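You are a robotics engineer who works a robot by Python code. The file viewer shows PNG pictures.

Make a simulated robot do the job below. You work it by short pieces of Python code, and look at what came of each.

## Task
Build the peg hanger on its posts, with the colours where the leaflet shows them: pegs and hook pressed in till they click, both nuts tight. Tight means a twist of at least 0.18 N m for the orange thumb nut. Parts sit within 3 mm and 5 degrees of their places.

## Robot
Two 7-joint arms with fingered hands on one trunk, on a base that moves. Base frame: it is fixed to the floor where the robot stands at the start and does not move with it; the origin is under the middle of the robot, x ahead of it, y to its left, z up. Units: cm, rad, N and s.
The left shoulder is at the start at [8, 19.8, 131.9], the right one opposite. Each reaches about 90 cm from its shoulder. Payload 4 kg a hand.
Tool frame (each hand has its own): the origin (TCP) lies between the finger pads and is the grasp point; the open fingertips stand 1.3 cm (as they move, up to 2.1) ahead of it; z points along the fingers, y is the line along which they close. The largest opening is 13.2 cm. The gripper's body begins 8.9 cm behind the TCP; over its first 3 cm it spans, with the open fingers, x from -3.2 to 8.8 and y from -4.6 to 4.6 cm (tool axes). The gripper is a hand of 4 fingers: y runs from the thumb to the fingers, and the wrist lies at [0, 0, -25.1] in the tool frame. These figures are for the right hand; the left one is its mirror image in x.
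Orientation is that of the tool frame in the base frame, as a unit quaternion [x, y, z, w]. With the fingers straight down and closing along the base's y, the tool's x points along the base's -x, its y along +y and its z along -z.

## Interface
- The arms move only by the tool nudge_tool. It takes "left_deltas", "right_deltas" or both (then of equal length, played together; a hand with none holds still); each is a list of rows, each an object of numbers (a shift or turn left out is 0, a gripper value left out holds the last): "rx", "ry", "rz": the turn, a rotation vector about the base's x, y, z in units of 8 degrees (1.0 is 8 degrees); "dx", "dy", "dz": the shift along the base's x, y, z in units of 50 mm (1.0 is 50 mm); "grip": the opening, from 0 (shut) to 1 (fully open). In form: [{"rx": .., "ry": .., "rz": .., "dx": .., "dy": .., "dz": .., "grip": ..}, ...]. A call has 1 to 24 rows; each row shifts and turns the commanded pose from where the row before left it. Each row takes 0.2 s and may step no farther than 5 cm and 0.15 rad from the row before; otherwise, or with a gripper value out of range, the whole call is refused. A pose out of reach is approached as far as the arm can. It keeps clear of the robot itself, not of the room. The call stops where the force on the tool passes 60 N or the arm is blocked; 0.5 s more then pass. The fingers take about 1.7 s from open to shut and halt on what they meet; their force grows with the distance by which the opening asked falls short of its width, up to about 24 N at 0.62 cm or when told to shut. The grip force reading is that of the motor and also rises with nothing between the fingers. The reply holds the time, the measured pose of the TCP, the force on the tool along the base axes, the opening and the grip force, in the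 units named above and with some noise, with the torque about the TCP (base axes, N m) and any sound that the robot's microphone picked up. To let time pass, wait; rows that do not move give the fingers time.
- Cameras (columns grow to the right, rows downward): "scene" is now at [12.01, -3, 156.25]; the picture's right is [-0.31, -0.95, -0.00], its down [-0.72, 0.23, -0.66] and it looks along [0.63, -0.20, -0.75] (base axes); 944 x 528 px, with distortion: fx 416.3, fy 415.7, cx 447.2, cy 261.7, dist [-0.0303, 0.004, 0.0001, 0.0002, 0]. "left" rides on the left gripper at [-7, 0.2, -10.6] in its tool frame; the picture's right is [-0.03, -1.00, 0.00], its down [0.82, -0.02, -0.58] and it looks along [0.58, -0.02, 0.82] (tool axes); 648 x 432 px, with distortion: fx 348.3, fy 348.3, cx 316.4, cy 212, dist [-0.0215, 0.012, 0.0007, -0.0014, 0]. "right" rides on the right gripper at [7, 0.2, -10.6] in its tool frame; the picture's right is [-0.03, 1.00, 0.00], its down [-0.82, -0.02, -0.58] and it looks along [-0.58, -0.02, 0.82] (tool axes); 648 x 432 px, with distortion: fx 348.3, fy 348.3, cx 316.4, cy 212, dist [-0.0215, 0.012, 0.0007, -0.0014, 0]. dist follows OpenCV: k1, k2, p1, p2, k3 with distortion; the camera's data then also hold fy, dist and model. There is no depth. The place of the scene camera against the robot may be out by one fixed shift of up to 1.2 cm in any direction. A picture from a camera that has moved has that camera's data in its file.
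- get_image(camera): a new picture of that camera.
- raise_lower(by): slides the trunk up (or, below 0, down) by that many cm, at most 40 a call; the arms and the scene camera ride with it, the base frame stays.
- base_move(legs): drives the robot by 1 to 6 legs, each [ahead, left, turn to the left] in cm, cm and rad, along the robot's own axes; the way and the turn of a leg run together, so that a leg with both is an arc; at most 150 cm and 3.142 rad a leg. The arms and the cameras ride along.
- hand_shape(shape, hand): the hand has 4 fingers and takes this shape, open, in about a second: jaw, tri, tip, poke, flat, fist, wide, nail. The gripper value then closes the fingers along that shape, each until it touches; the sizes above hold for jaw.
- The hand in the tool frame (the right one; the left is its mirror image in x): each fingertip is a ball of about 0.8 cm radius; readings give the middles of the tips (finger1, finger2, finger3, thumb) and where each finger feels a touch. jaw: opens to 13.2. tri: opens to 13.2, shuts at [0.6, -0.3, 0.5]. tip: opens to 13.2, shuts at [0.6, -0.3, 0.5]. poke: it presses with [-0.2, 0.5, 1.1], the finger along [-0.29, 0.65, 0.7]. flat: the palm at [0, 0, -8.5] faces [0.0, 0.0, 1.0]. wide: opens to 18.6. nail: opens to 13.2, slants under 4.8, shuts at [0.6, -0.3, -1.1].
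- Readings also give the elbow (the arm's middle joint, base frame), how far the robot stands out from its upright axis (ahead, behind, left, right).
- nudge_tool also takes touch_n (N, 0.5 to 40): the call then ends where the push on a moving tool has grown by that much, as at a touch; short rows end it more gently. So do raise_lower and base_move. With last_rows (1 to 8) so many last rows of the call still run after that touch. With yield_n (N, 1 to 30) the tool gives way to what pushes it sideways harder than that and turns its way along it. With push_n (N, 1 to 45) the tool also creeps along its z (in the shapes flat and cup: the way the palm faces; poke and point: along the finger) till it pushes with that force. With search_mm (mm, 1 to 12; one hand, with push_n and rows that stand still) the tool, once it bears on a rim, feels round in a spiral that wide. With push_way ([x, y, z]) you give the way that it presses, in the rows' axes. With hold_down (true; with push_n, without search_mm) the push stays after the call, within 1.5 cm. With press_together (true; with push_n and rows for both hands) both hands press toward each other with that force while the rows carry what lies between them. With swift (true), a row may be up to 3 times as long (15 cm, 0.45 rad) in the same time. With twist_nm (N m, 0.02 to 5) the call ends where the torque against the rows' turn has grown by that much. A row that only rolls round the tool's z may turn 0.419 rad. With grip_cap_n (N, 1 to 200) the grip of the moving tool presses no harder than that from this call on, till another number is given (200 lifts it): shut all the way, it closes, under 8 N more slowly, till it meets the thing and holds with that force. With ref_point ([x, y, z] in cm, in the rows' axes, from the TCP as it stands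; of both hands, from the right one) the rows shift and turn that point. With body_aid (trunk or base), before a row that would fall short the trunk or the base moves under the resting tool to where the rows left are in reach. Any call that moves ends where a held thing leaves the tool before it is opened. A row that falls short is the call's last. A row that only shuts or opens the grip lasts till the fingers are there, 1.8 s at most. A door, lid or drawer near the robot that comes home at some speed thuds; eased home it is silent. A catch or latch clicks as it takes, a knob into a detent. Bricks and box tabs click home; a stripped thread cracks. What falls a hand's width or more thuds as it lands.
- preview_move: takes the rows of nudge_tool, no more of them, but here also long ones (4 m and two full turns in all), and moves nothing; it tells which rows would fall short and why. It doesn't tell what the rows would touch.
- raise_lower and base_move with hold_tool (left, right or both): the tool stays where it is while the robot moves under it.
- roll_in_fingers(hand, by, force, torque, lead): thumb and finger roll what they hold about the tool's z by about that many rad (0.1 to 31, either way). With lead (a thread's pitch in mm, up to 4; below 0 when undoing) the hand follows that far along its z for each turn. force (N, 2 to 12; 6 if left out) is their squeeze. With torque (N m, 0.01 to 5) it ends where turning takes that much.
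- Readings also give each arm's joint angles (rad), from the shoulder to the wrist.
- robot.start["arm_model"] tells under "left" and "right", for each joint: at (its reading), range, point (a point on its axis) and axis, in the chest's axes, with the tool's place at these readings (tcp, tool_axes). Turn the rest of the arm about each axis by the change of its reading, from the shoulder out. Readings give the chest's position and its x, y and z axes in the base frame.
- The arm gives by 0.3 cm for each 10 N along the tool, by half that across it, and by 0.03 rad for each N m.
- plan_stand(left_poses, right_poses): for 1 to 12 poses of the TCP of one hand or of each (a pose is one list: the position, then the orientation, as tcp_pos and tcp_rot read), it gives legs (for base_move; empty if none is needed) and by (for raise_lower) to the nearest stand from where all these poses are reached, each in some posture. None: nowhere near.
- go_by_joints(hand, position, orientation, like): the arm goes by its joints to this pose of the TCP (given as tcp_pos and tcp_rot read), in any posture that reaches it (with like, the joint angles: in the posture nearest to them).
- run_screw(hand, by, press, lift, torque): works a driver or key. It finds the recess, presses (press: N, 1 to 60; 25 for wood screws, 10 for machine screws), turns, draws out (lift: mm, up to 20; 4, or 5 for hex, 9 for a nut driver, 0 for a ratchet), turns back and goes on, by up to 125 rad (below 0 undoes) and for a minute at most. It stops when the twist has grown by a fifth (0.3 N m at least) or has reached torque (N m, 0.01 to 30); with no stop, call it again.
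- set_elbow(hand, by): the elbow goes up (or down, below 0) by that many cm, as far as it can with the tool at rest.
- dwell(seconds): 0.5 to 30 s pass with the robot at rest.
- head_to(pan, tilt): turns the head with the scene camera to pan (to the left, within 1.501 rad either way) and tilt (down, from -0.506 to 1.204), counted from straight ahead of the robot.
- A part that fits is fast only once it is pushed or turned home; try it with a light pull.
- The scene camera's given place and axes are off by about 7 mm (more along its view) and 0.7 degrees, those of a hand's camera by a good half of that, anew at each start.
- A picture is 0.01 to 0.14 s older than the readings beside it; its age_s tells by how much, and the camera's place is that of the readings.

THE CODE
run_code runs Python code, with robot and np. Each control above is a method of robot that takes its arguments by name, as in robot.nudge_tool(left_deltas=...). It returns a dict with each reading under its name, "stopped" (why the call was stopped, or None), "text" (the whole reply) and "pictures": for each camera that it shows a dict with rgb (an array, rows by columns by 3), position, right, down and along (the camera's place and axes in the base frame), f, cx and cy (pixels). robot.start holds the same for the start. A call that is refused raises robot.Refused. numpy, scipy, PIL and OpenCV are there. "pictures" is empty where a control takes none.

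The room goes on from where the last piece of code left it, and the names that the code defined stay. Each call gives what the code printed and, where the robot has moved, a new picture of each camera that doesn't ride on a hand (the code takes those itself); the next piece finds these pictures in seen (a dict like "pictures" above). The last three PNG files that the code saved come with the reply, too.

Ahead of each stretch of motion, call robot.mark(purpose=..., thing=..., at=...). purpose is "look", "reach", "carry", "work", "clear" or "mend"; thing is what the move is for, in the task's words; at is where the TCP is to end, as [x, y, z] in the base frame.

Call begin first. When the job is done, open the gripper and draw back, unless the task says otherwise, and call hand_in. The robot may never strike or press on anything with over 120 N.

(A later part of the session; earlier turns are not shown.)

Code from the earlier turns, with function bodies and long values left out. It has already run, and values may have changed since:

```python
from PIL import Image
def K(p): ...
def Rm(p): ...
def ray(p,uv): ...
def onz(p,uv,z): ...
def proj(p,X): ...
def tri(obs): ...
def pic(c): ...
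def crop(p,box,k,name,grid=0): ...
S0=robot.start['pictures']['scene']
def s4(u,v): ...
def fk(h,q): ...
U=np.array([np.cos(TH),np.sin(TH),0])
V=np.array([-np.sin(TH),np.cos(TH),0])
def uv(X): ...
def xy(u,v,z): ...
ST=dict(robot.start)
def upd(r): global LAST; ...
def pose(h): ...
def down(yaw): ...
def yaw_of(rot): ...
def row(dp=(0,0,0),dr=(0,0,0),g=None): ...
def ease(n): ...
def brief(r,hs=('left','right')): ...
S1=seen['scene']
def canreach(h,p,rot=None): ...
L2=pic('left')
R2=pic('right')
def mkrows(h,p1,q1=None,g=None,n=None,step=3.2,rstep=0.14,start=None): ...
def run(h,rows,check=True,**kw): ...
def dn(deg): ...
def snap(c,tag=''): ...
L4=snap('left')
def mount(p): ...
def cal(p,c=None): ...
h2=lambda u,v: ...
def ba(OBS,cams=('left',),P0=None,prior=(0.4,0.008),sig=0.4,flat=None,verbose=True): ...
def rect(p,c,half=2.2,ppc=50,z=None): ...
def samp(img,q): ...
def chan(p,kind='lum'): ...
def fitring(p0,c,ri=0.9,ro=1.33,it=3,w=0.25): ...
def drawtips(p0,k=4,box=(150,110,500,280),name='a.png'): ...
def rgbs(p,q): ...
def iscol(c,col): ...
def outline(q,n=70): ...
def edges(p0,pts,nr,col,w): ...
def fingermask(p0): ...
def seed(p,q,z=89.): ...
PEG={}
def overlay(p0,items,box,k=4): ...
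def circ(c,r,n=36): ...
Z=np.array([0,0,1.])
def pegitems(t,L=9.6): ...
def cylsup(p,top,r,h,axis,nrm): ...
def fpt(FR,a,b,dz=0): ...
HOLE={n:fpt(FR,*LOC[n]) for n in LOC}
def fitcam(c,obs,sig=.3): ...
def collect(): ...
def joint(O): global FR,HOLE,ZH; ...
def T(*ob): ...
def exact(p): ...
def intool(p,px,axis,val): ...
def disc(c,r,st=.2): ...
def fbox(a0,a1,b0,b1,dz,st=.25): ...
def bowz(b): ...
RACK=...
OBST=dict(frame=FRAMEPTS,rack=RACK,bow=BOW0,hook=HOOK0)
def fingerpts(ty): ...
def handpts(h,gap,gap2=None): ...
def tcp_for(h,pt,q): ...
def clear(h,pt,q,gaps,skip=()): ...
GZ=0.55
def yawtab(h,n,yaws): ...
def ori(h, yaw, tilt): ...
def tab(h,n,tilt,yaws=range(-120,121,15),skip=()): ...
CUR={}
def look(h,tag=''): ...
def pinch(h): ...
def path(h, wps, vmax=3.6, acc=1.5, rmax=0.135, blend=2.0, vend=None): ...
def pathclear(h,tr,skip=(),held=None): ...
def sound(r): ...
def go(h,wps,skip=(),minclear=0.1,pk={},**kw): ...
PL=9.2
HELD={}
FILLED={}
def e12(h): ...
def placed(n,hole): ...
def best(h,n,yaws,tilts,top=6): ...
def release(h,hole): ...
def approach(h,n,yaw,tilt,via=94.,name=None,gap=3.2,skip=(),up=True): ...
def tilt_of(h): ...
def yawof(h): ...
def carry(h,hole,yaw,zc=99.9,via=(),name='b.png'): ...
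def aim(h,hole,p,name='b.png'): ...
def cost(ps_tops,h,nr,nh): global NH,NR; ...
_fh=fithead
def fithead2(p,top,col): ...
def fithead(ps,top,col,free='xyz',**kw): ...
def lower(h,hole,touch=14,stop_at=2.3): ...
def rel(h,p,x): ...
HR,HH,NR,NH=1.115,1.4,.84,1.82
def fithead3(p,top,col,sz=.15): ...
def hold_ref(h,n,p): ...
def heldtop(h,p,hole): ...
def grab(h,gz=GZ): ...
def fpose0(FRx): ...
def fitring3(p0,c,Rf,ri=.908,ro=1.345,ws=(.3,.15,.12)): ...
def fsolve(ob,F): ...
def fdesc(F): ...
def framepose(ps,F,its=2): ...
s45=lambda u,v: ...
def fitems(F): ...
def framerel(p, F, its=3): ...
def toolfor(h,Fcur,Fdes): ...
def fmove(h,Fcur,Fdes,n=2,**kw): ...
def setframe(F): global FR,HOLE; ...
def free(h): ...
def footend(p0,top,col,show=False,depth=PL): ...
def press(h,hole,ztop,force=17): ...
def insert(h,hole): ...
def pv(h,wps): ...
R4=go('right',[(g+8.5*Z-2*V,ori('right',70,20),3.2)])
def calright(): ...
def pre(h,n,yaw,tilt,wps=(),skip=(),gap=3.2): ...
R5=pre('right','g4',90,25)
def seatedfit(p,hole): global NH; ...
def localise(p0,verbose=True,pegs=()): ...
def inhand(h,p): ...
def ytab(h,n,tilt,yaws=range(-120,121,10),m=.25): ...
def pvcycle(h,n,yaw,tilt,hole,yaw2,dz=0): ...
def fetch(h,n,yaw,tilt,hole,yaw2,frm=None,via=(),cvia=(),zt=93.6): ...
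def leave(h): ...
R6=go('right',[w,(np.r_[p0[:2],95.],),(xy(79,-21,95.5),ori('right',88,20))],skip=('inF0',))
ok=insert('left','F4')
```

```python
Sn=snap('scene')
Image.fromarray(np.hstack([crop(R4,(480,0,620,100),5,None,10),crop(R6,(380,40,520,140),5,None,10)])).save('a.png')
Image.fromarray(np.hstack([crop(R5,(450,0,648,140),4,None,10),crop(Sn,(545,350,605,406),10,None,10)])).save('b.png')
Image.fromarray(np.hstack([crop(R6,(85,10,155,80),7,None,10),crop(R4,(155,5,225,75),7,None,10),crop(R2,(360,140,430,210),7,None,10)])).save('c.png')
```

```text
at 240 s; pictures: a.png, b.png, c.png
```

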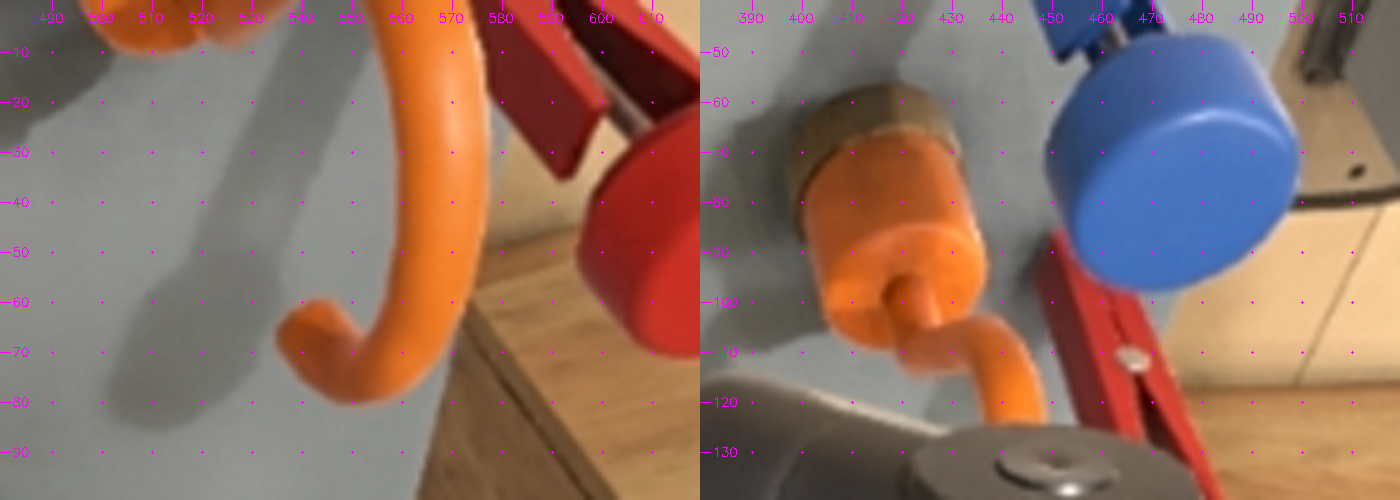

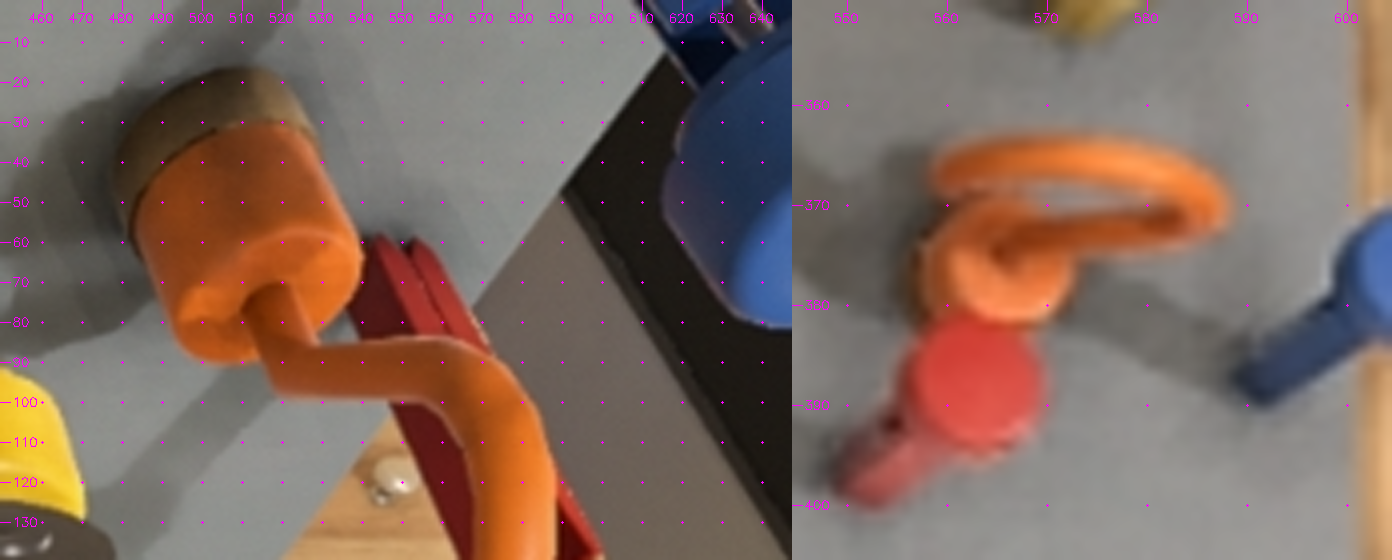

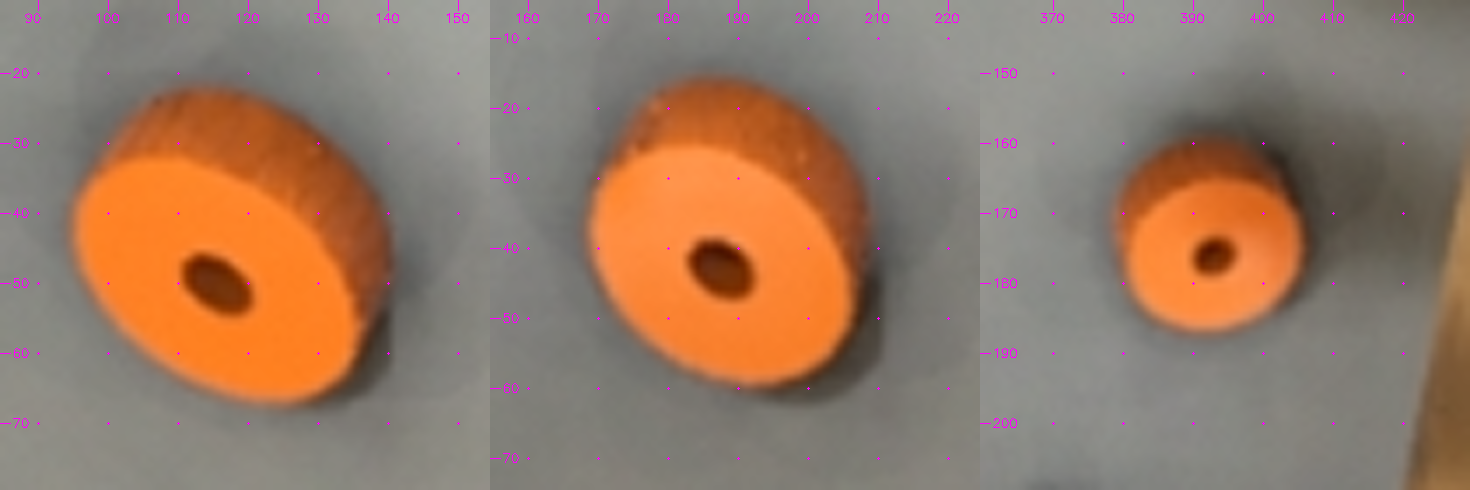

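```python
def cylfit(ps,top,col,r,h,free='xyzrh',ws=(6,4,3,2)):
    global NH
    nh=NH;NH=0
    try: return _fh(ps,top,col,free,r=r,h=h,ws=ws)
    finally: NH=nh
X,e=T((R6,(115.6,50.3)),(R4,(187.5,43)),(R2,(393,176.2)));print('nut1 top',uv(X),e)
x,info=cylfit([R6,R4,R2],X,'o',1.3,1.3);print(uv(x[:3]),x[3:],info);NUT1=x[:3].copy();NUTR,NUTH=x[3],x[4]
X=onz(cal(L4),(404.2,299.5),NUT1[2]);print('nut2',uv(X));x,info=cylfit([L4],X,'o',NUTR,NUTH,'xy');print(uv(x[:3]),info);NUT2=x[:3].copy()
X,e=T((R6,(420.7,97)),(R5,(516.8,74)),(Sn,(566,376)));print('hook base top',uv(X),e);HB_=X
x,info=cylfit([R6,R5],X,'o',1.2,2.3);print(uv(x[:3]),x[3:],info)
X,e=T((R4,(540.5,65)),(S0,s4(1113,850)),(Sn,(560.5,367.5)));print('hook tip',uv(X),e)
X,e=T((R6,(423,111)),(R5,(523.5,92)),(Sn,(567,373)));print('knee',uv(X),e)
Image.fromarray(np.hstack([crop(S0,(485,240,535,295),14,None,10),crop(S1,(485,255,535,310),14,None,10)])).save('a.png')
print('rack',[uv(T(*o)[0]) for o in ([(R6,h2(636,253)),(Sn,(586.7,328)),(R2,(456,41.5))],[(R4,h2(140,320)),(R2,(407,290))],[(R6,h2(650,565)),(L2,(435.7,167)),(L4,(275.5,341))])])
```

```text
nut1 top [ 93.25 -16.68  80.75] [0.07, 0.13, 0.06]
[ 93.33 -16.68  80.69] [1.29 1.48] ([70, 50, 70], 0.16)
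nut2 [95.73  8.36 80.69]
[95.77  8.22 80.69] ([52], 0.22)
hook base top [ 71.32 -12.71  82.37] [0.09, 0.08, 0.02]
[ 71.61 -13.15  82.96] [1.16 2.28] ([62, 65], 0.28)
hook tip [ 71.44 -10.53  87.28] [0.02, 0.02, 0.04]
knee [ 71.42 -12.6   83.81] [0.05, 0.17, 0.12]
rack [array([ 79.14, -15.09,  87.66]), array([101.58, -15.97,  88.98]), array([79.52,  8.89, 87.76])]
at 240 s; pictures: a.png
```

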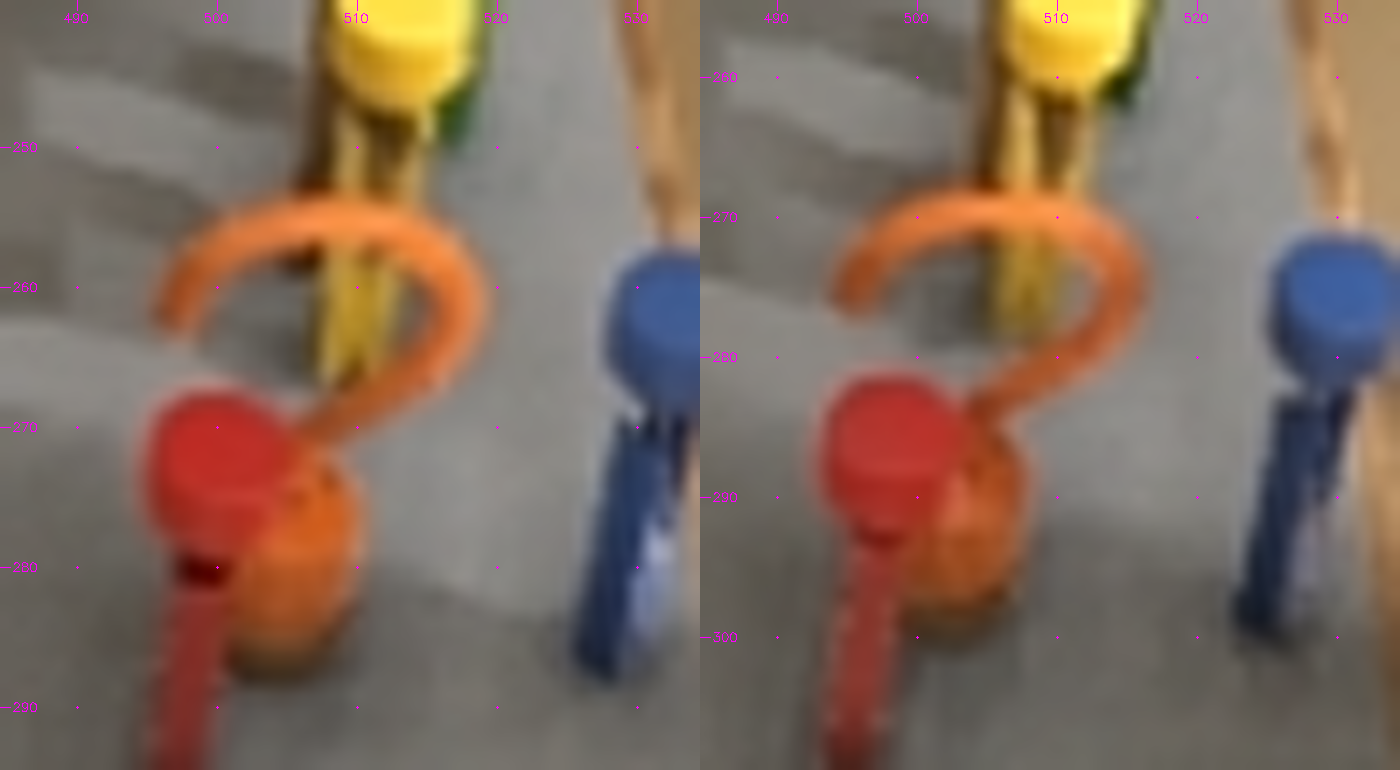

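```python
HKB=xy(71.38,-12.75,82.45)
def tube(pts,r): 
    o=[]
    for d in (U,-U,V,-V,Z,-Z): o.append(pts+r*d)
    return np.vstack(o)
an=np.radians(np.arange(-5,235,6));loop=HKB+4.85*Z+2.3*(np.outer(np.cos(an),V)+np.outer(np.sin(an),Z))
OBST['hook']=np.vstack([tube(loop,.38),tube(np.linspace(loop[-1],HKB+1.3*Z,8),.38),disc(HKB,1.2),circ(HKB-Z,1.2),circ(HKB-2*Z,1.3)])
OBST['rack']=np.vstack([RACK[:80*82]-.35*Z,RACK[:80*82]-1.2*Z,RACK[80*82:]])
for n in('y4','b4','r3'):
    for t_ in (15,23): ytab('right',n,t_)
def pvcycle(h,n,yaw,tilt,hole,yaw2,dz=0,du=0,dv=0):
    off=-dz*Z-du*U-dv*V
    g=PEG[n]-GZ*Z+off;q=ori(h,yaw,tilt);q2=ori(h,yaw2,tilt);m=HOLE[hole]+off;p0=pinch(h)
    t0,q0=CUR[h];rows=[];
    for pt,qq in [(np.r_[p0[:2],94-dz],q0),(g+6*Z,q),(g,q),(g+11.8*Z,q),(m+11.3*Z,q2),(m+2*Z,q2)]:
        t1=tcp_for(h,pt,qq);rows.append(row(t1-t0,(qq*q0.inv()).as_rotvec()));t0,q0=t1,qq
    print(h[0],n,yaw,tilt,hole,yaw2,robot.preview_move(**{h+'_deltas':rows})['text'].split('\n')[0][:120])
for du,dz in ((-8,0),(-8,3),(-11,0)):
    print(du,dz)
    for a in (('r2',0,12,'N5',-15),('b2',-80,22,'N3',-50),('y3',-25,15,'N4',-25)): pvcycle('left',*a,dz,du)
```

```text
y4 15 -20:0.3ra -10:0.3ra 0:0.3ra 10:0.3ra 20:0.3ra 30:0.3ra 40:0.3ra
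y4 23 -20:0.4ra -10:0.8ra 0:0.8ra 10:0.8ra 20:0.8ra 30:0.7ra 40:0.3ra
b4 15 -120:2.2ho -110:2.5ho -100:2.5ho -90:2.2ho -80:1.9ho -70:1.5ho -60:1.2ho -50:0.8ho -40:0.3ho 10:0.3ho
b4 23 -120:2.2ho -110:2.5ho -100:2.5ho -90:2.0y4 -80:1.8y4 -70:1.5ho -60:1.1ho -50:0.6ho 10:0.3ho
r3 15 120:0.5ho
r3 23 120:0.3ho
-8 0
l r2 0 12 N5 -15 every row is in reach
l b2 -80 22 N3 -50 every row is in reach
l y3 -25 15 N4 -25 every row is in reach
-8 3
l r2 0 12 N5 -15 every row is in reach
l b2 -80 22 N3 -50 every row is in reach
l y3 -25 15 N4 -25 every row is in reach
-11 0
l r2 0 12 N5 -15 every row is in reach
l b2 -80 22 N3 -50 every row is in reach
l y3 -25 15 N4 -25 every row is in reach
at 240 s; pictures: scene
```

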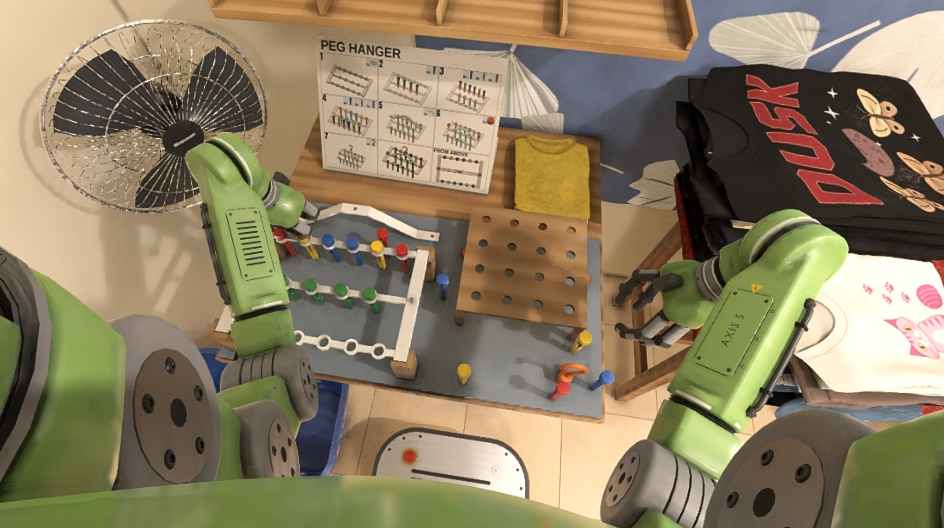

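```python
for t_ in (0,8): ytab('right','r3',t_,range(100,261,10))
for du,dz in ((-8,0),(-8,4),(-11,0),(-11,3)):
    print(du,dz)
    for a in (('y4',15,23,'N1',35),('b4',-60,12,'N2',20),('b4',-80,5,'N2',20),('r3',130,5,'N0',70),('r3',140,0,'N0',70)): pvcycle('right',*a,dz,du)
```

```text
r3 0 110:0.3ho 120:0.8ho 130:1.2ho 140:1.6ho 150:2.0ho 160:2.3ho 170:2.6ho 180:2.3ho 190:1.7ho 200:1.0ho 210:0.4ho
r3 8 120:0.7ho 130:1.2ho 140:1.6ho 150:2.0ho 160:2.3ho 170:2.6ho 180:2.0ho 190:1.4ho 200:0.8ho
-8 0
r y4 15 23 N1 35 every row is in reach
r b4 -60 12 N2 20 right hand would fall short: row 5, 6 (row 5: the arm would meet the other arm; short by 2.2 cm and 0.052 rad; the last 
r b4 -80 5 N2 20 right hand would fall short: row 4, 5, 6 (row 4: the arm would meet the robot's body; short by 2.8 cm and 0.0 rad; the l
r r3 130 5 N0 70 right hand would fall short: row 2, 3 (row 2: the arm would meet the robot's body; short by 8.3 cm and 0.576 rad; anothe
r r3 140 0 N0 70 right hand would fall short: row 2, 3 (row 2: the arm would meet the robot's body; short by 8.6 cm and 0.733 rad; anothe
-8 4
r y4 15 23 N1 35 every row is in reach
r b4 -60 12 N2 20 right hand would fall short: row 5, 6 (row 5: the arm would meet the other arm; short by 2.2 cm and 0.052 rad; the last 
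r b4 -80 5 N2 20 right hand would fall short: row 5, 6 (row 5: the arm would meet the other arm; short by 1.6 cm and 0.052 rad; the last 
r r3 130 5 N0 70 right hand would fall short: row 2 (row 2: the arm would meet the robot's body; short by 5.3 cm and 0.367 rad; another p
r r3 140 0 N0 70 right hand would fall short: row 2 (row 2: the arm would meet the robot's body; short by 6.3 cm and 0.541 rad; another p
-11 0
r y4 15 23 N1 35 every row is in reach
r b4 -60 12 N2 20 right hand would fall short: row 5, 6 (row 5: the arm would meet the other arm; short by 1.0 cm and 0.035 rad; another p
r b4 -80 5 N2 20 right hand would fall short: row 5 (row 5: the arm would meet the other arm; short by 0.9 cm and 0.035 rad; another post
r r3 130 5 N0 70 right hand would fall short: row 2 (row 2: the arm would meet the robot's body; short by 6.2 cm and 0.454 rad; another p
r r3 140 0 N0 70 right hand would fall short: row 2 (row 2: the arm would meet the robot's body; short by 6.7 cm and 0.628 rad; another p
-11 3
r y4 15 23 N1 35 every row is in reach
r b4 -60 12 N2 20 right hand would fall short: row 5 (row 5: the arm would meet the other arm; short by 0.4 cm and 0.017 rad; another post
r b4 -80 5 N2 20 every row is in reach
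r r3 130 5 N0 70 every row is in reach
r r3 140 0 N0 70 every row is in reach
at 240 s; pictures: scene
```

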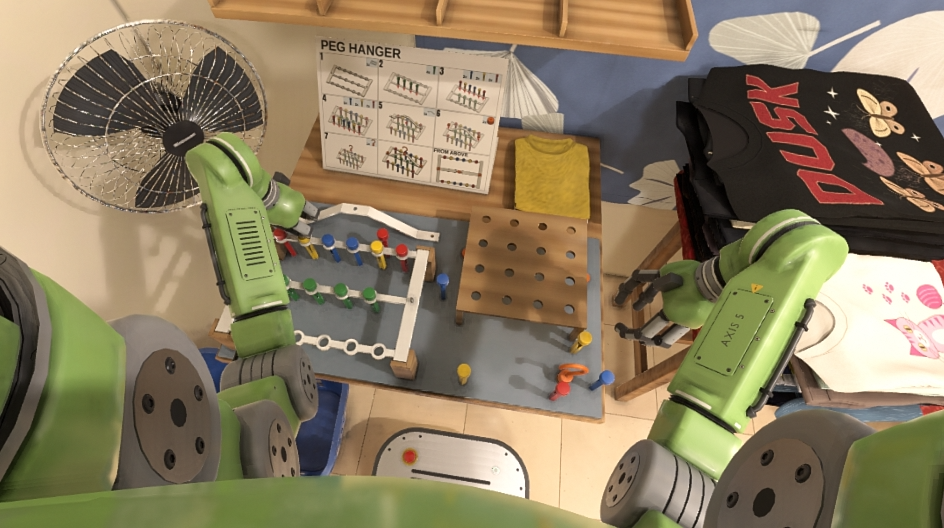

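```python
h='left';g=PEG['r2']-GZ*Z;p0=pinch(h)
w=[leave(h),(np.r_[p0[:2],93.6],),(np.r_[g[:2],93.6],ori(h,0,12),3.2)]
p=pre(h,'r2',0,12,w,skip=('inF4',));Image.open('a.png').save('c.png')
if HELD[h]['sure']:
    p=grab(h);crop(p,(220,0,440,230),3,'a.png')
    if HELD[h]['ok']:
        robot.mark(purpose='carry',thing='red peg',at=list(HOLE['N5']+Z))
        go(h,[(pinch(h)+9.2*Z,)])
        r=upd(robot.raise_lower(by=3));print(r['stopped'])
        r=upd(robot.base_move(legs=[[-11,0,0]]));print(r['stopped'],ST['robot x, y, heading'],ST['chest position'])
        p=look('left');look('right');localise(p);CUR['left']=p['tcp'];print(uv(pinch('left')),uv(pinch('right')));crop(p,(0,0,648,432),2,'b.png')
```

```text
go left 9 rows; clear (1.16, 'inF5') t 241.8 stop None pinch [93.6  25.81 90.25] err [ 0.09  0.   -0.4 ] F [0.0, -0.9, 0.8] gap 3.17 []
  loc ['f1'] [ 0.1  -0.07  0.03] sd [0.05 0.02 0.12] res 0.1
numpy/_core/fromnumeric.py:3860: RuntimeWarning: Mean of empty slice.
  return _methods._mean(a, axis=axis, dtype=dtype,
numpy/_core/_methods.py:144: RuntimeWarning: invalid value encountered in scalar divide
  ret = ret.dtype.type(ret / rcount)
  fit ([66], 53.5)
 peg seen [93.7  25.83 88.45] vs [ 0.19  0.03 -0.15] clear (1.23, 'inF2')
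grab None gap 1.64 gf 12.2 F [0.6, -0.4, 0.1] [[-1.84, 1.2, 0.5], None, None, [-1.73, -1.17, 0.51]] top-pinch [0.13 0.02 0.46] ([41], 35.8)
go left 5 rows; clear (1.28, 'inF0') t 245.5 stop None pinch [93.45 25.77 97.41] err [-0.01  0.07  0.1 ] F [0.6, -0.8, -0.9] gap 1.66 ['left_touch: [[-1.73, 1.18, 0.56], -, -, [-1.81, -0.95, 0.51]]']
None
None [31.08, -3.77, -0.321] [30.81, -3.76, 139.86]
  loc ['f3', 'f4', 'f5'] [0.03 0.15 0.18] sd [0.1  0.06 0.11] res 0.35
[ 82.24  25.98 100.58] [ 67.54 -21.17  98.44]
at 249 s; pictures: scene, c.png, a.png, b.png
```

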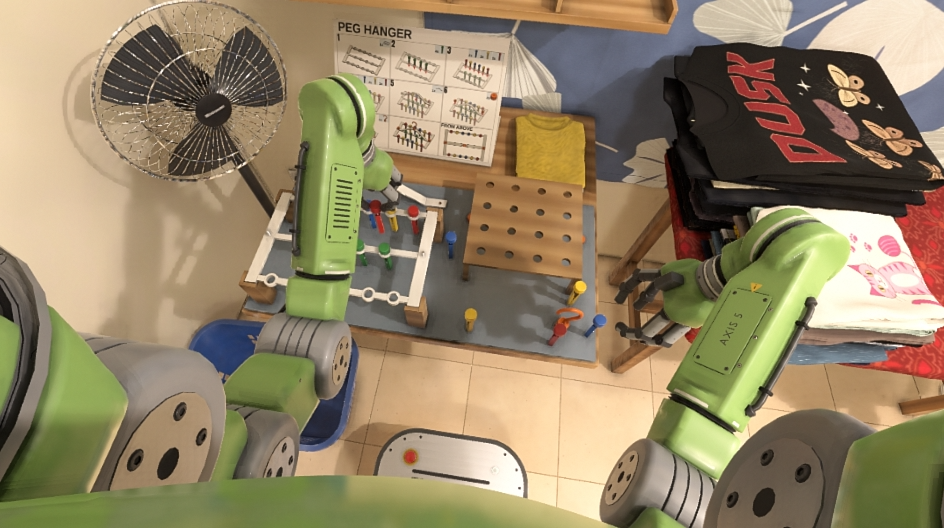

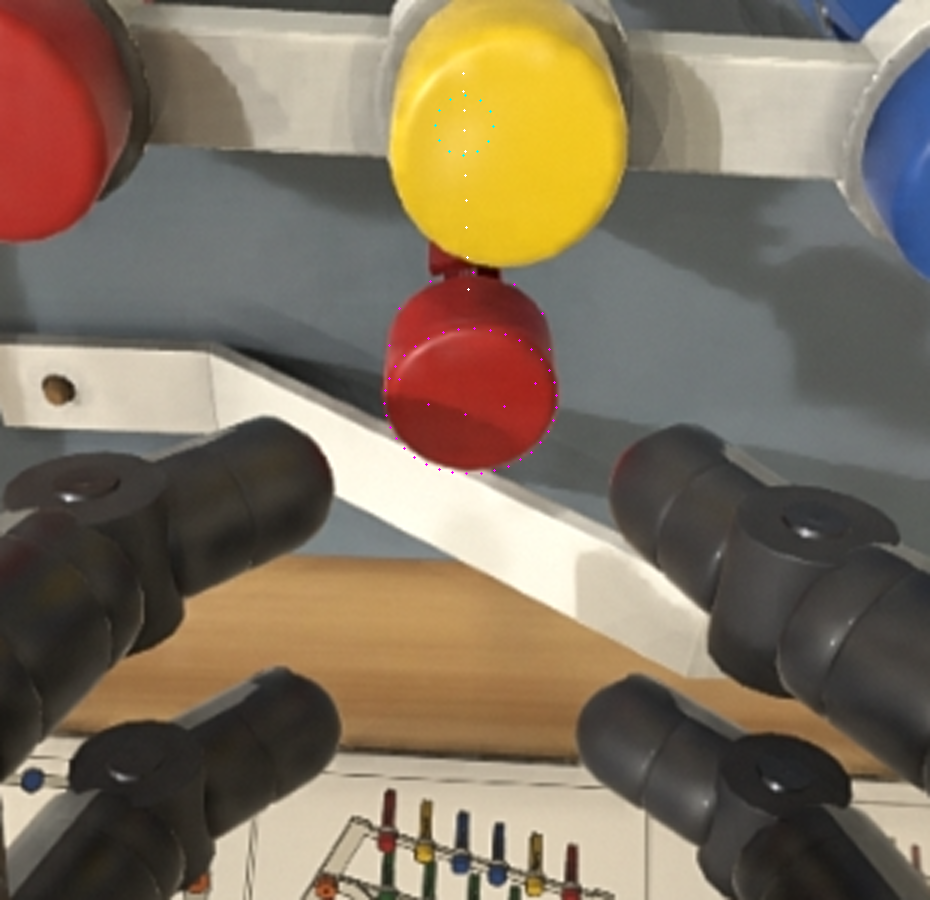

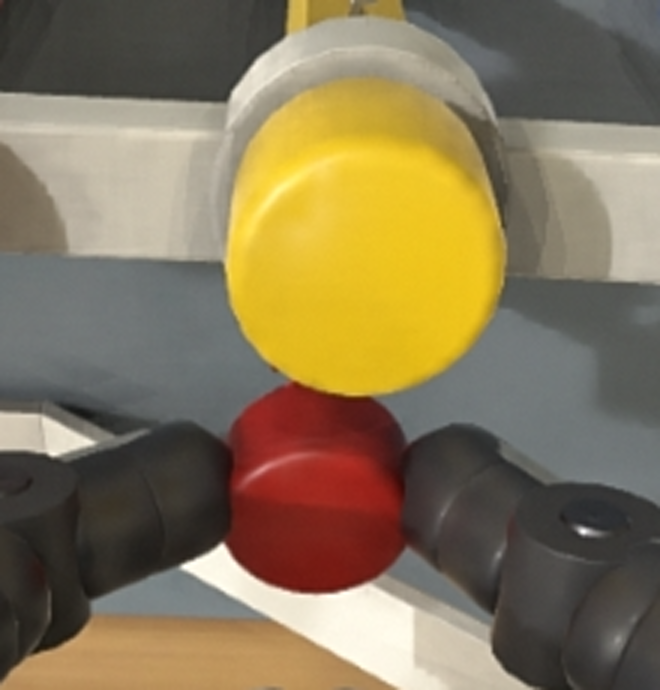

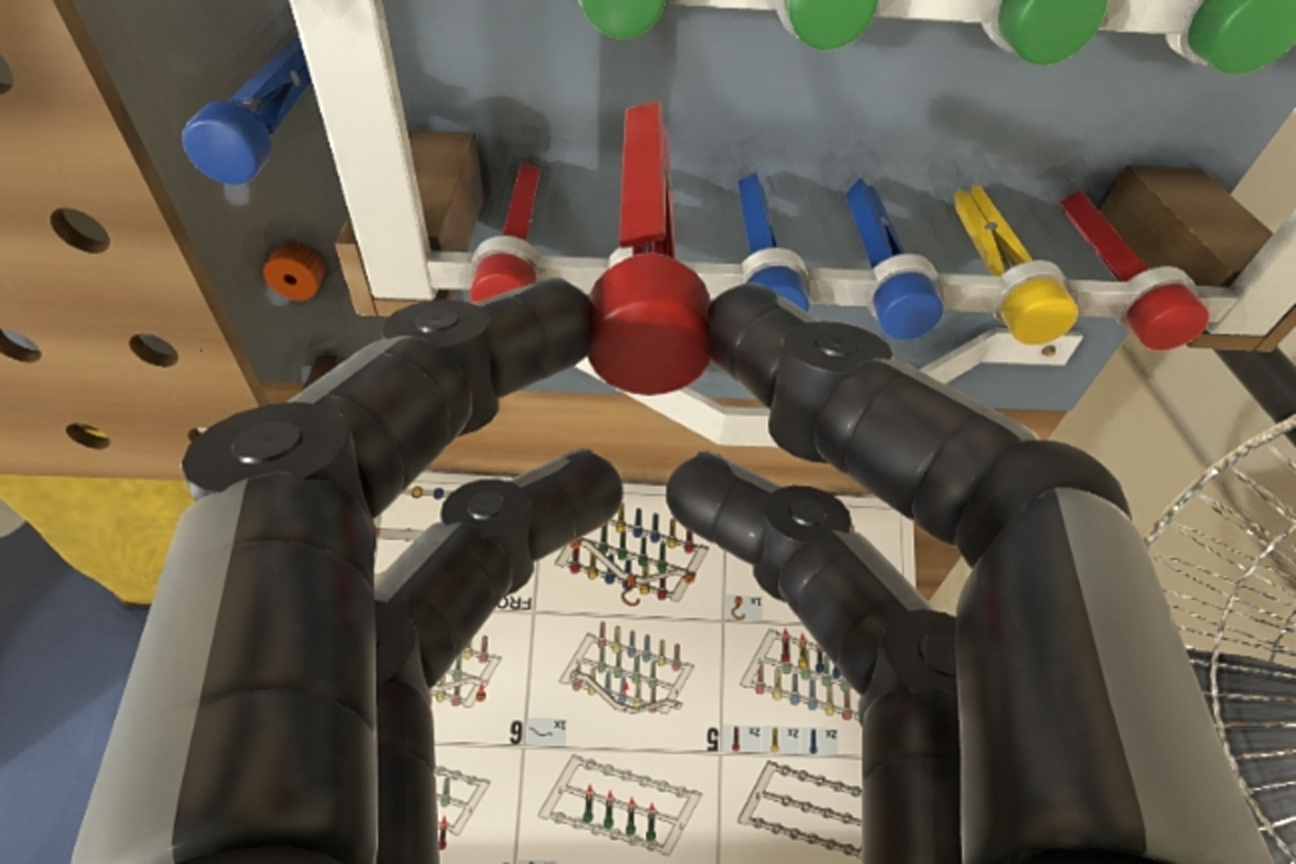

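```python
XN=T((cal(p) if False else p,h2(291,279)),(L4,(404.2,299.5)));print('nut2',uv(XN[0]),XN[1]);Lnut=p
p=carry('left','N5',-15,zc=pinch('left')[2]-.02)
```

```text
nut2 [95.73  8.43 80.81] [0.05, 0.05]
go left 10 rows; clear (9.05, 'frame') t 251.9 stop None pinch [70.53 46.34 98.25] err [ 0.31  0.02 -0.22] F [0.2, 0.2, 0.7] gap 1.48 ['left_touch: [[-1.6, 1.23, 0.64], -, -, [-1.71, -0.96, 0.61]]']
  loc ['N1', 'N2', 'N3', 'f4', 'N4', 'N5'] [ 0.06 -0.08 -0.06] sd [0.01 0.02 0.02] res 2.53
 inhand top-pinch [ 0.28 -0.03  0.3 ] foot-top [-0.08 -0.05] ([43], 35.0) wid 0.92 
 top-hole [0.66 0.01 9.87] foot-hole [ 0.58 -0.05  0.67]
at 252 s; pictures: scene, b.png
```

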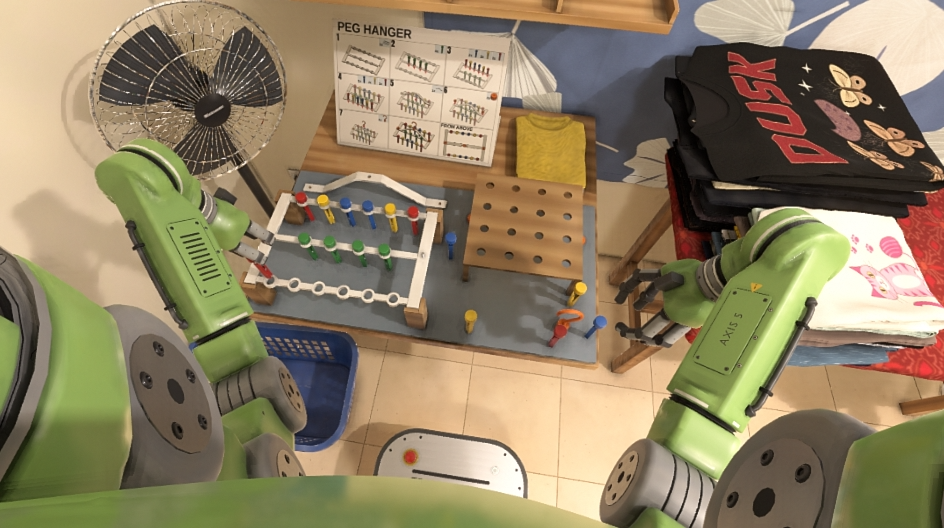

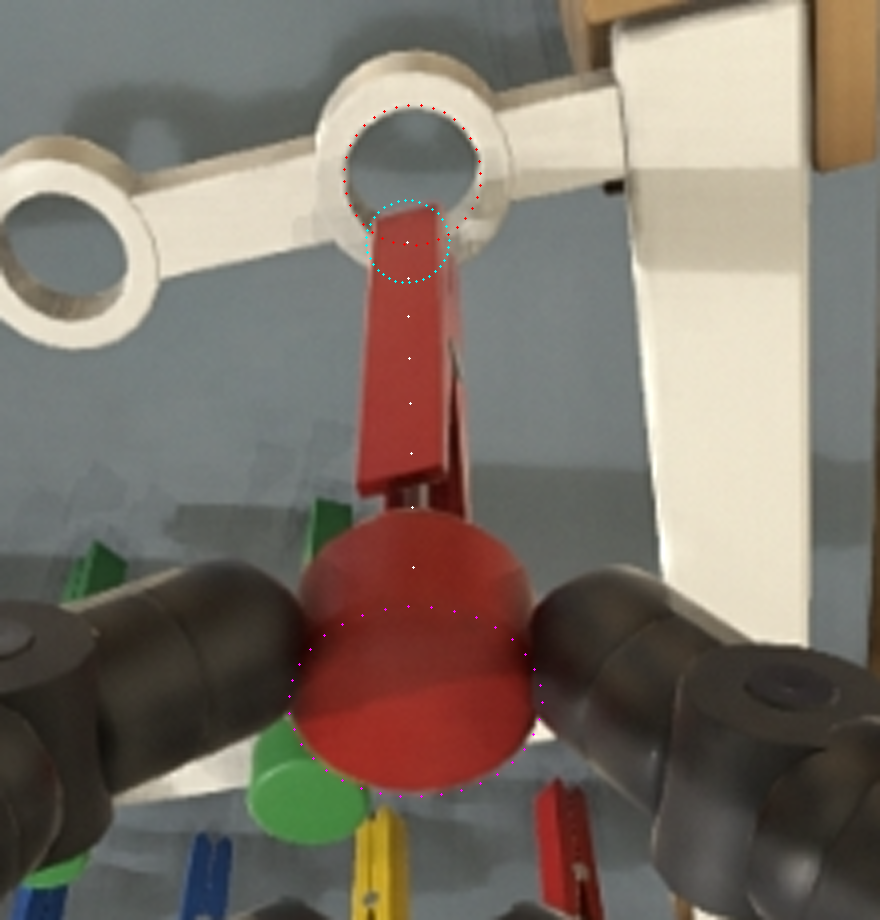

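```python
ok=insert('left','N5');print(ok);Image.open('a.png').save('c.png')
if ok:
    ytab('left','b2',22,range(-100,-55,5));pvcycle('left','b2',-78,22,'N3',-45)
    print(fetch('left','b2',-78,22,'N3',-45,frm='N5'))
```

```text
loc ['N2', 'f3', 'N3', 'f4', 'N4', 'N5'] [-0.03 -0.1  -0.14] sd [0.01 0.02 0.02] res 3.5
lower 255.2 None [-0.5, 0.3, 0.4] None
  top-hole e1,e2,z [-0.11 -0.08  3.22] top-pinch [ 0.28 -0.03  0.3 ] None
 over [ 0.13 -0.03  4.51] gap 1.68 [[-1.71, 1.02, 0.63], None, None, None] [-0.6, -0.8, 0.5]
TOUCHING
False
at 258 s; pictures: scene, a.png, c.png
```

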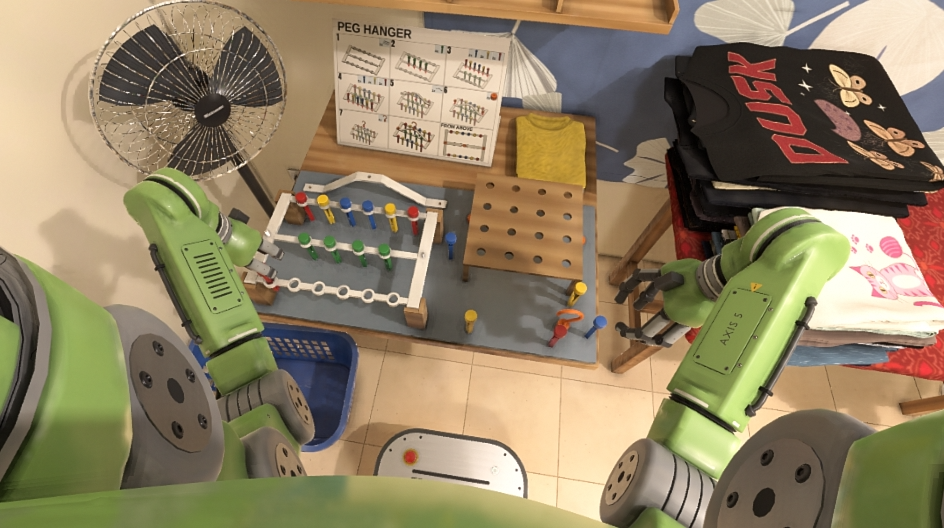

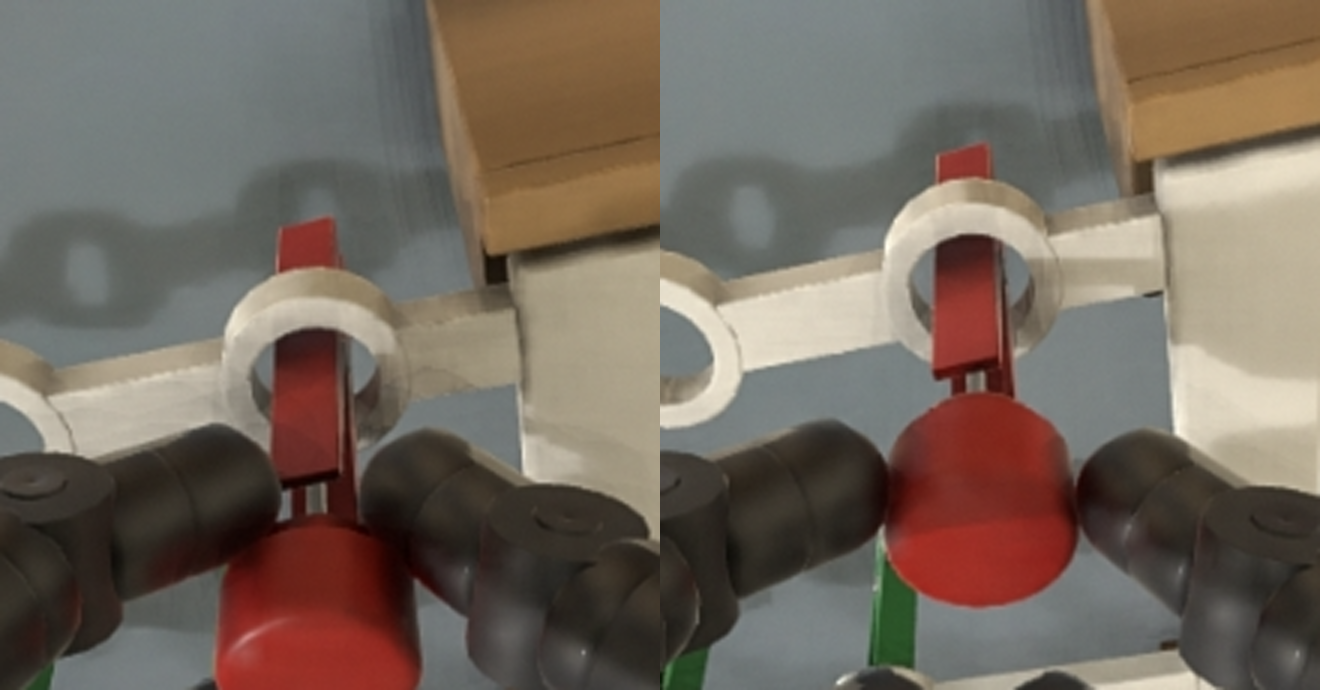

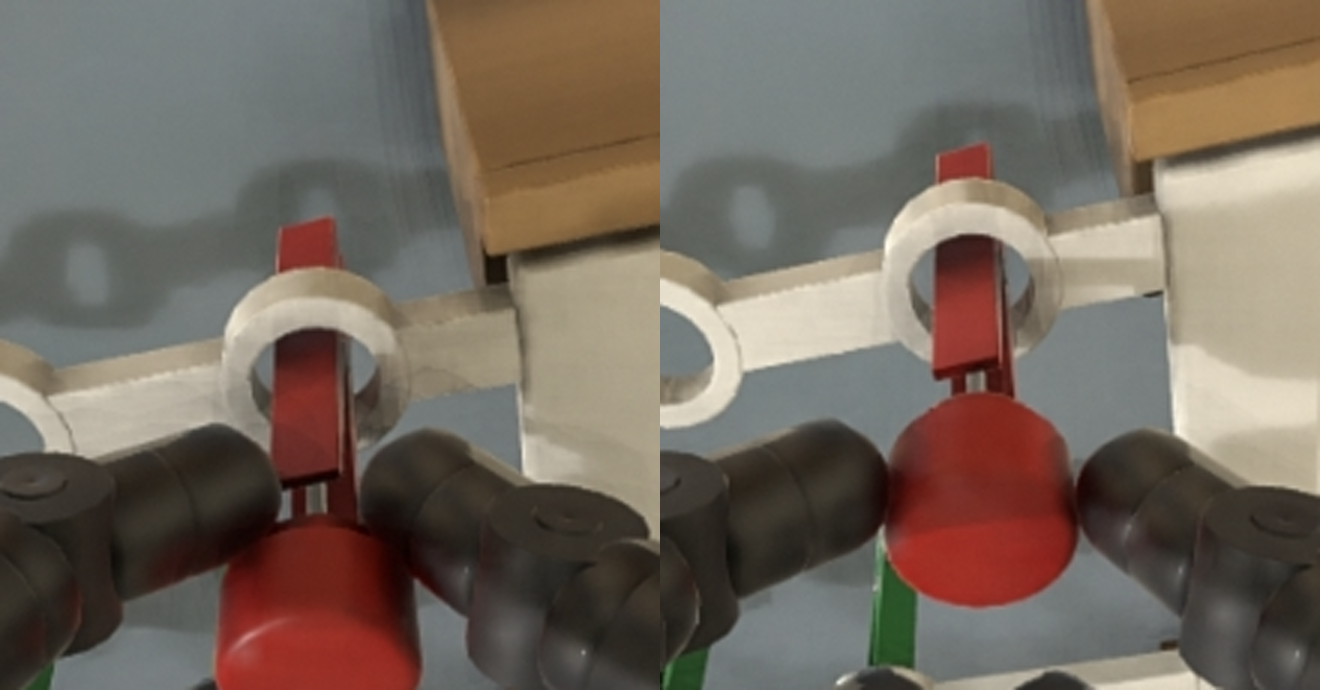

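```python
p=look('left');localise(p);CUR['left']=p['tcp']
x,info=fithead3(p,HOLE['N5']+4.9*Z,'r',.3);print(uv(x-HOLE['N5']),rel('left',p,x),info)
def heldtop(h,p,hole):
    t,q=p['tcp'];top=t+q.apply(HELD[h]['top']);x,info=fithead3(p,top,HELD[h]['n'][0],.15)
    if x is None or info[1]<15: print('  head not found where expected',info);return HOLE[hole]+9*Z
    d=x[:3]-HOLE[hole];e1,e2=e12(h)
    print('  top-hole e1,e2,z',np.round([d@e1,d@e2,d[2]],2),'top-pinch',rel(h,p,x),info);return x[:3]
if 4.3<(x-HOLE['N5'])[2]<5.4 and np.linalg.norm((x-HOLE['N5'])[:2])<.35:
    p,r=press('left','N5',x[2]);crop(p,(220,0,440,230),3,'a.png')
```

```text
loc ['N2', 'N3', 'f4', 'N4', 'f5', 'N5'] [ 0.02  0.02 -0.03] sd [0.01 0.02 0.02] res 3.67
[ 0.43 -0.01  5.04] [0.27 0.08 0.56] ([51], 39.5)
at 258 s; pictures: none, as the robot has not moved
```

```python
e1,e2=e12('left');c=HOLE['N5']
ft=onz(cal(p),(321.3,50),x[2]-PL)+.44*e1;print('foot',np.round([(ft-c)@e1,(ft-c)@e2],2),'top',np.round([(x-c)@e1,(x-c)@e2],2))
Sx=snap('scene');c_=proj(cal(Sx),c)
b=overlay(Sx,[(np.linspace(x,ft,10),(0,255,255)),(circ(c,.91,14),(0,0,255))],(c_[0]-35,c_[1]-35,c_[0]+35,c_[1]+25),12)
a=overlay(p,[(np.linspace(x,ft,10),(0,255,255)),(circ(c,.91,30),(0,0,255)),(circ(x,HR),(255,0,255))],(270,30,390,210),4)
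Image.fromarray(np.hstack([a[:720],b[:720]])).save('a.png');print(ST['left_force'],ST['left_fingertips'])
```

```text
foot [ 0.14 -0.1 ] top [0.42 0.11]
[-0.6, -0.8, 0.5] [[-1.7, 1.82, 0.5], [1.86, 1.1, 0.59], [1.8, -1.15, 0.61], [-1.78, -1.87, 0.48]]
at 258 s; pictures: a.png
```

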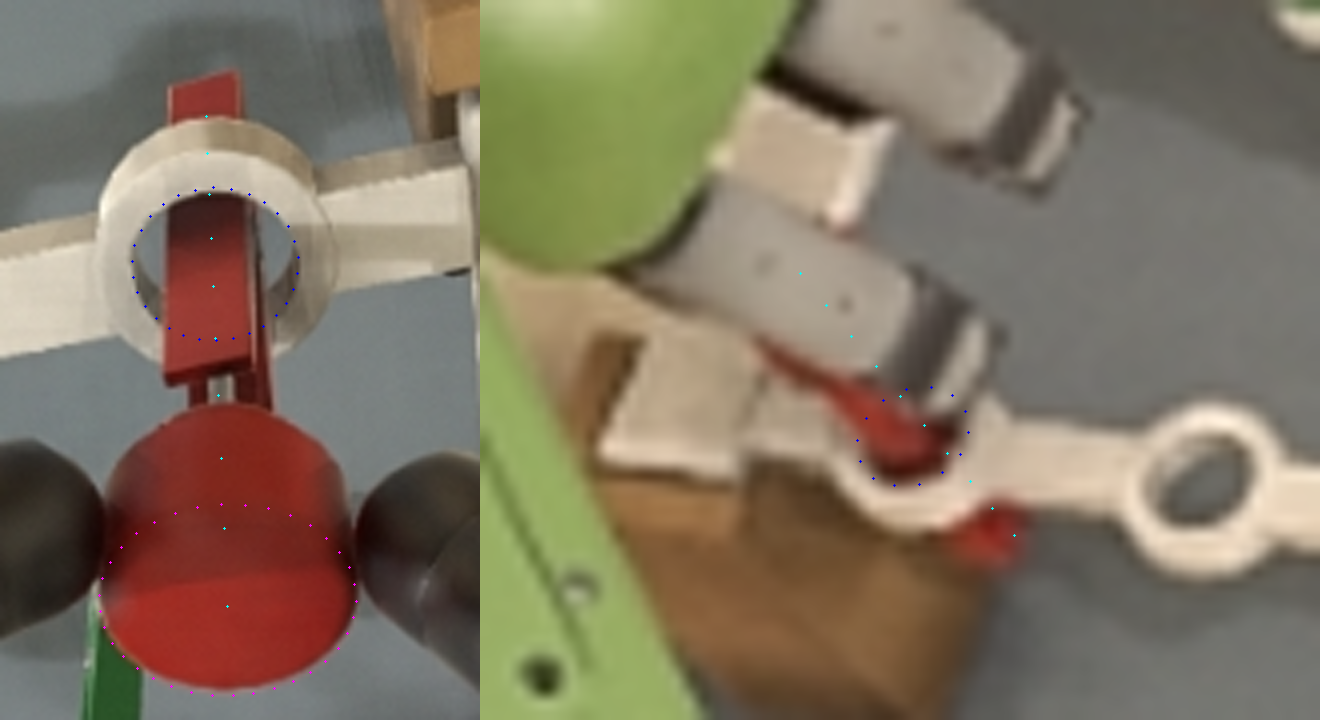

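```python
robot.mark(purpose='mend',thing='red peg',at=list(HOLE['N5']+2.2*Z))
p,r=press('left','N5',HOLE['N5'][2]+5.25);crop(p,(220,0,440,230),3,'a.png')
```

```text
over [-0.12 -0.03  6.58] gap 0.0 None [0.3, 0.1, -0.8]
 press 264.7 HEARD snap | stopped in row 10 (left hand): the force [0.1, -1.0, 3.3] [-0.06 -0.06  2.11] [[-1.8, 0.41, 0.42], [-1.8, -0.62, 0.38]] gf 24.3
at 265 s; pictures: scene, a.png
```

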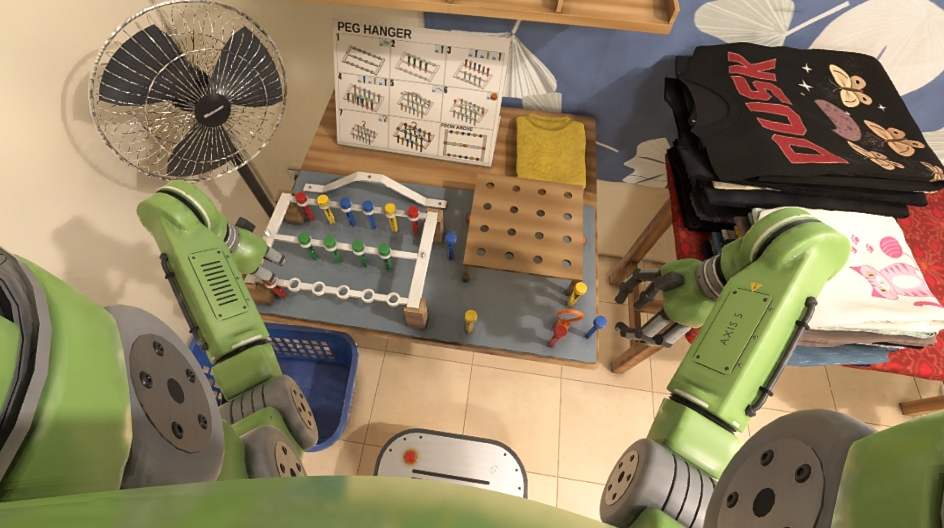

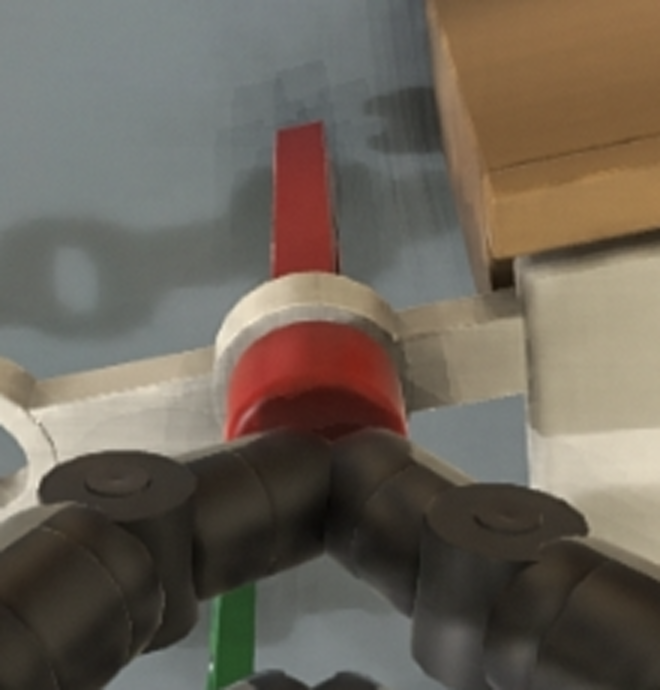

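```python
def insert(h,hole):
    p,t,r=lower(h,hole,touch=12,stop_at=3.6);a=crop(p,(220,0,440,230),3,None);d=t-HOLE[hole]
    if r['stopped'] or d[2]>4.6 or np.linalg.norm(d[:2])>.45:
        Image.fromarray(a).save('a.png');print('CHECK');return False
    p,r=press(h,hole,t[2]);Image.fromarray(np.hstack([a,crop(p,(220,0,440,230),3,None)])).save('a.png');return hole in FILLED
ytab('left','b2',22,range(-100,-55,5));pvcycle('left','b2',-78,22,'N3',-45)
print(fetch('left','b2',-78,22,'N3',-45,frm='N5'))
```

```text
b2 22 -100:0.7ra -95:0.7ra -90:0.7ra -85:0.7ra -80:0.7ra -75:0.7fr -70:0.6fr -65:0.6fr -60:0.4fr
l b2 -78 22 N3 -45 every row is in reach
go left 15 rows; clear (1.24, 'frame') t 268.6 stop None pinch [85.02 12.35 90.64] err [-0.08  0.05 -0.01] F [0.2, 0.5, 0.0] gap 3.17 []
  no landmarks
  fit ([67], 45.7)
 peg seen [85.24 12.19 88.58] vs [ 0.14 -0.1  -0.02] clear (0.7, 'rack')
grab None gap 1.74 gf 16.5 F [0.1, -0.3, -0.5] [[-1.88, 1.21, 0.6], None, None, [-1.73, -1.1, 0.47]] top-pinch [0.02 0.04 0.51] ([40], 31.0)
go left 15 rows; clear (0.72, 'rack') t 274.4 stop None pinch [70.17 36.32 98.47] err [ 0.12 -0.    0.  ] F [-0.6, 0.1, -0.6] gap 1.58 ['left_touch: [[-1.96, 1.06, 0.47], -, -, [-1.8, -1.08, 0.58]]']
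  loc ['N0', 'f1', 'N1', 'N2', 'f4', 'f5', 'm2', 'm3'] [-0.02 -0.02  0.12] sd [0.01 0.02 0.02] res 1.85
 inhand top-pinch [0.06 0.07 0.41] foot-top [ 0.05 -0.08] ([39], 28.2) wid 1.2 
 top-hole [ 0.14  0.13 10.39] foot-hole [0.19 0.05 1.19]
True
at 274 s; pictures: scene, a.png, b.png
```

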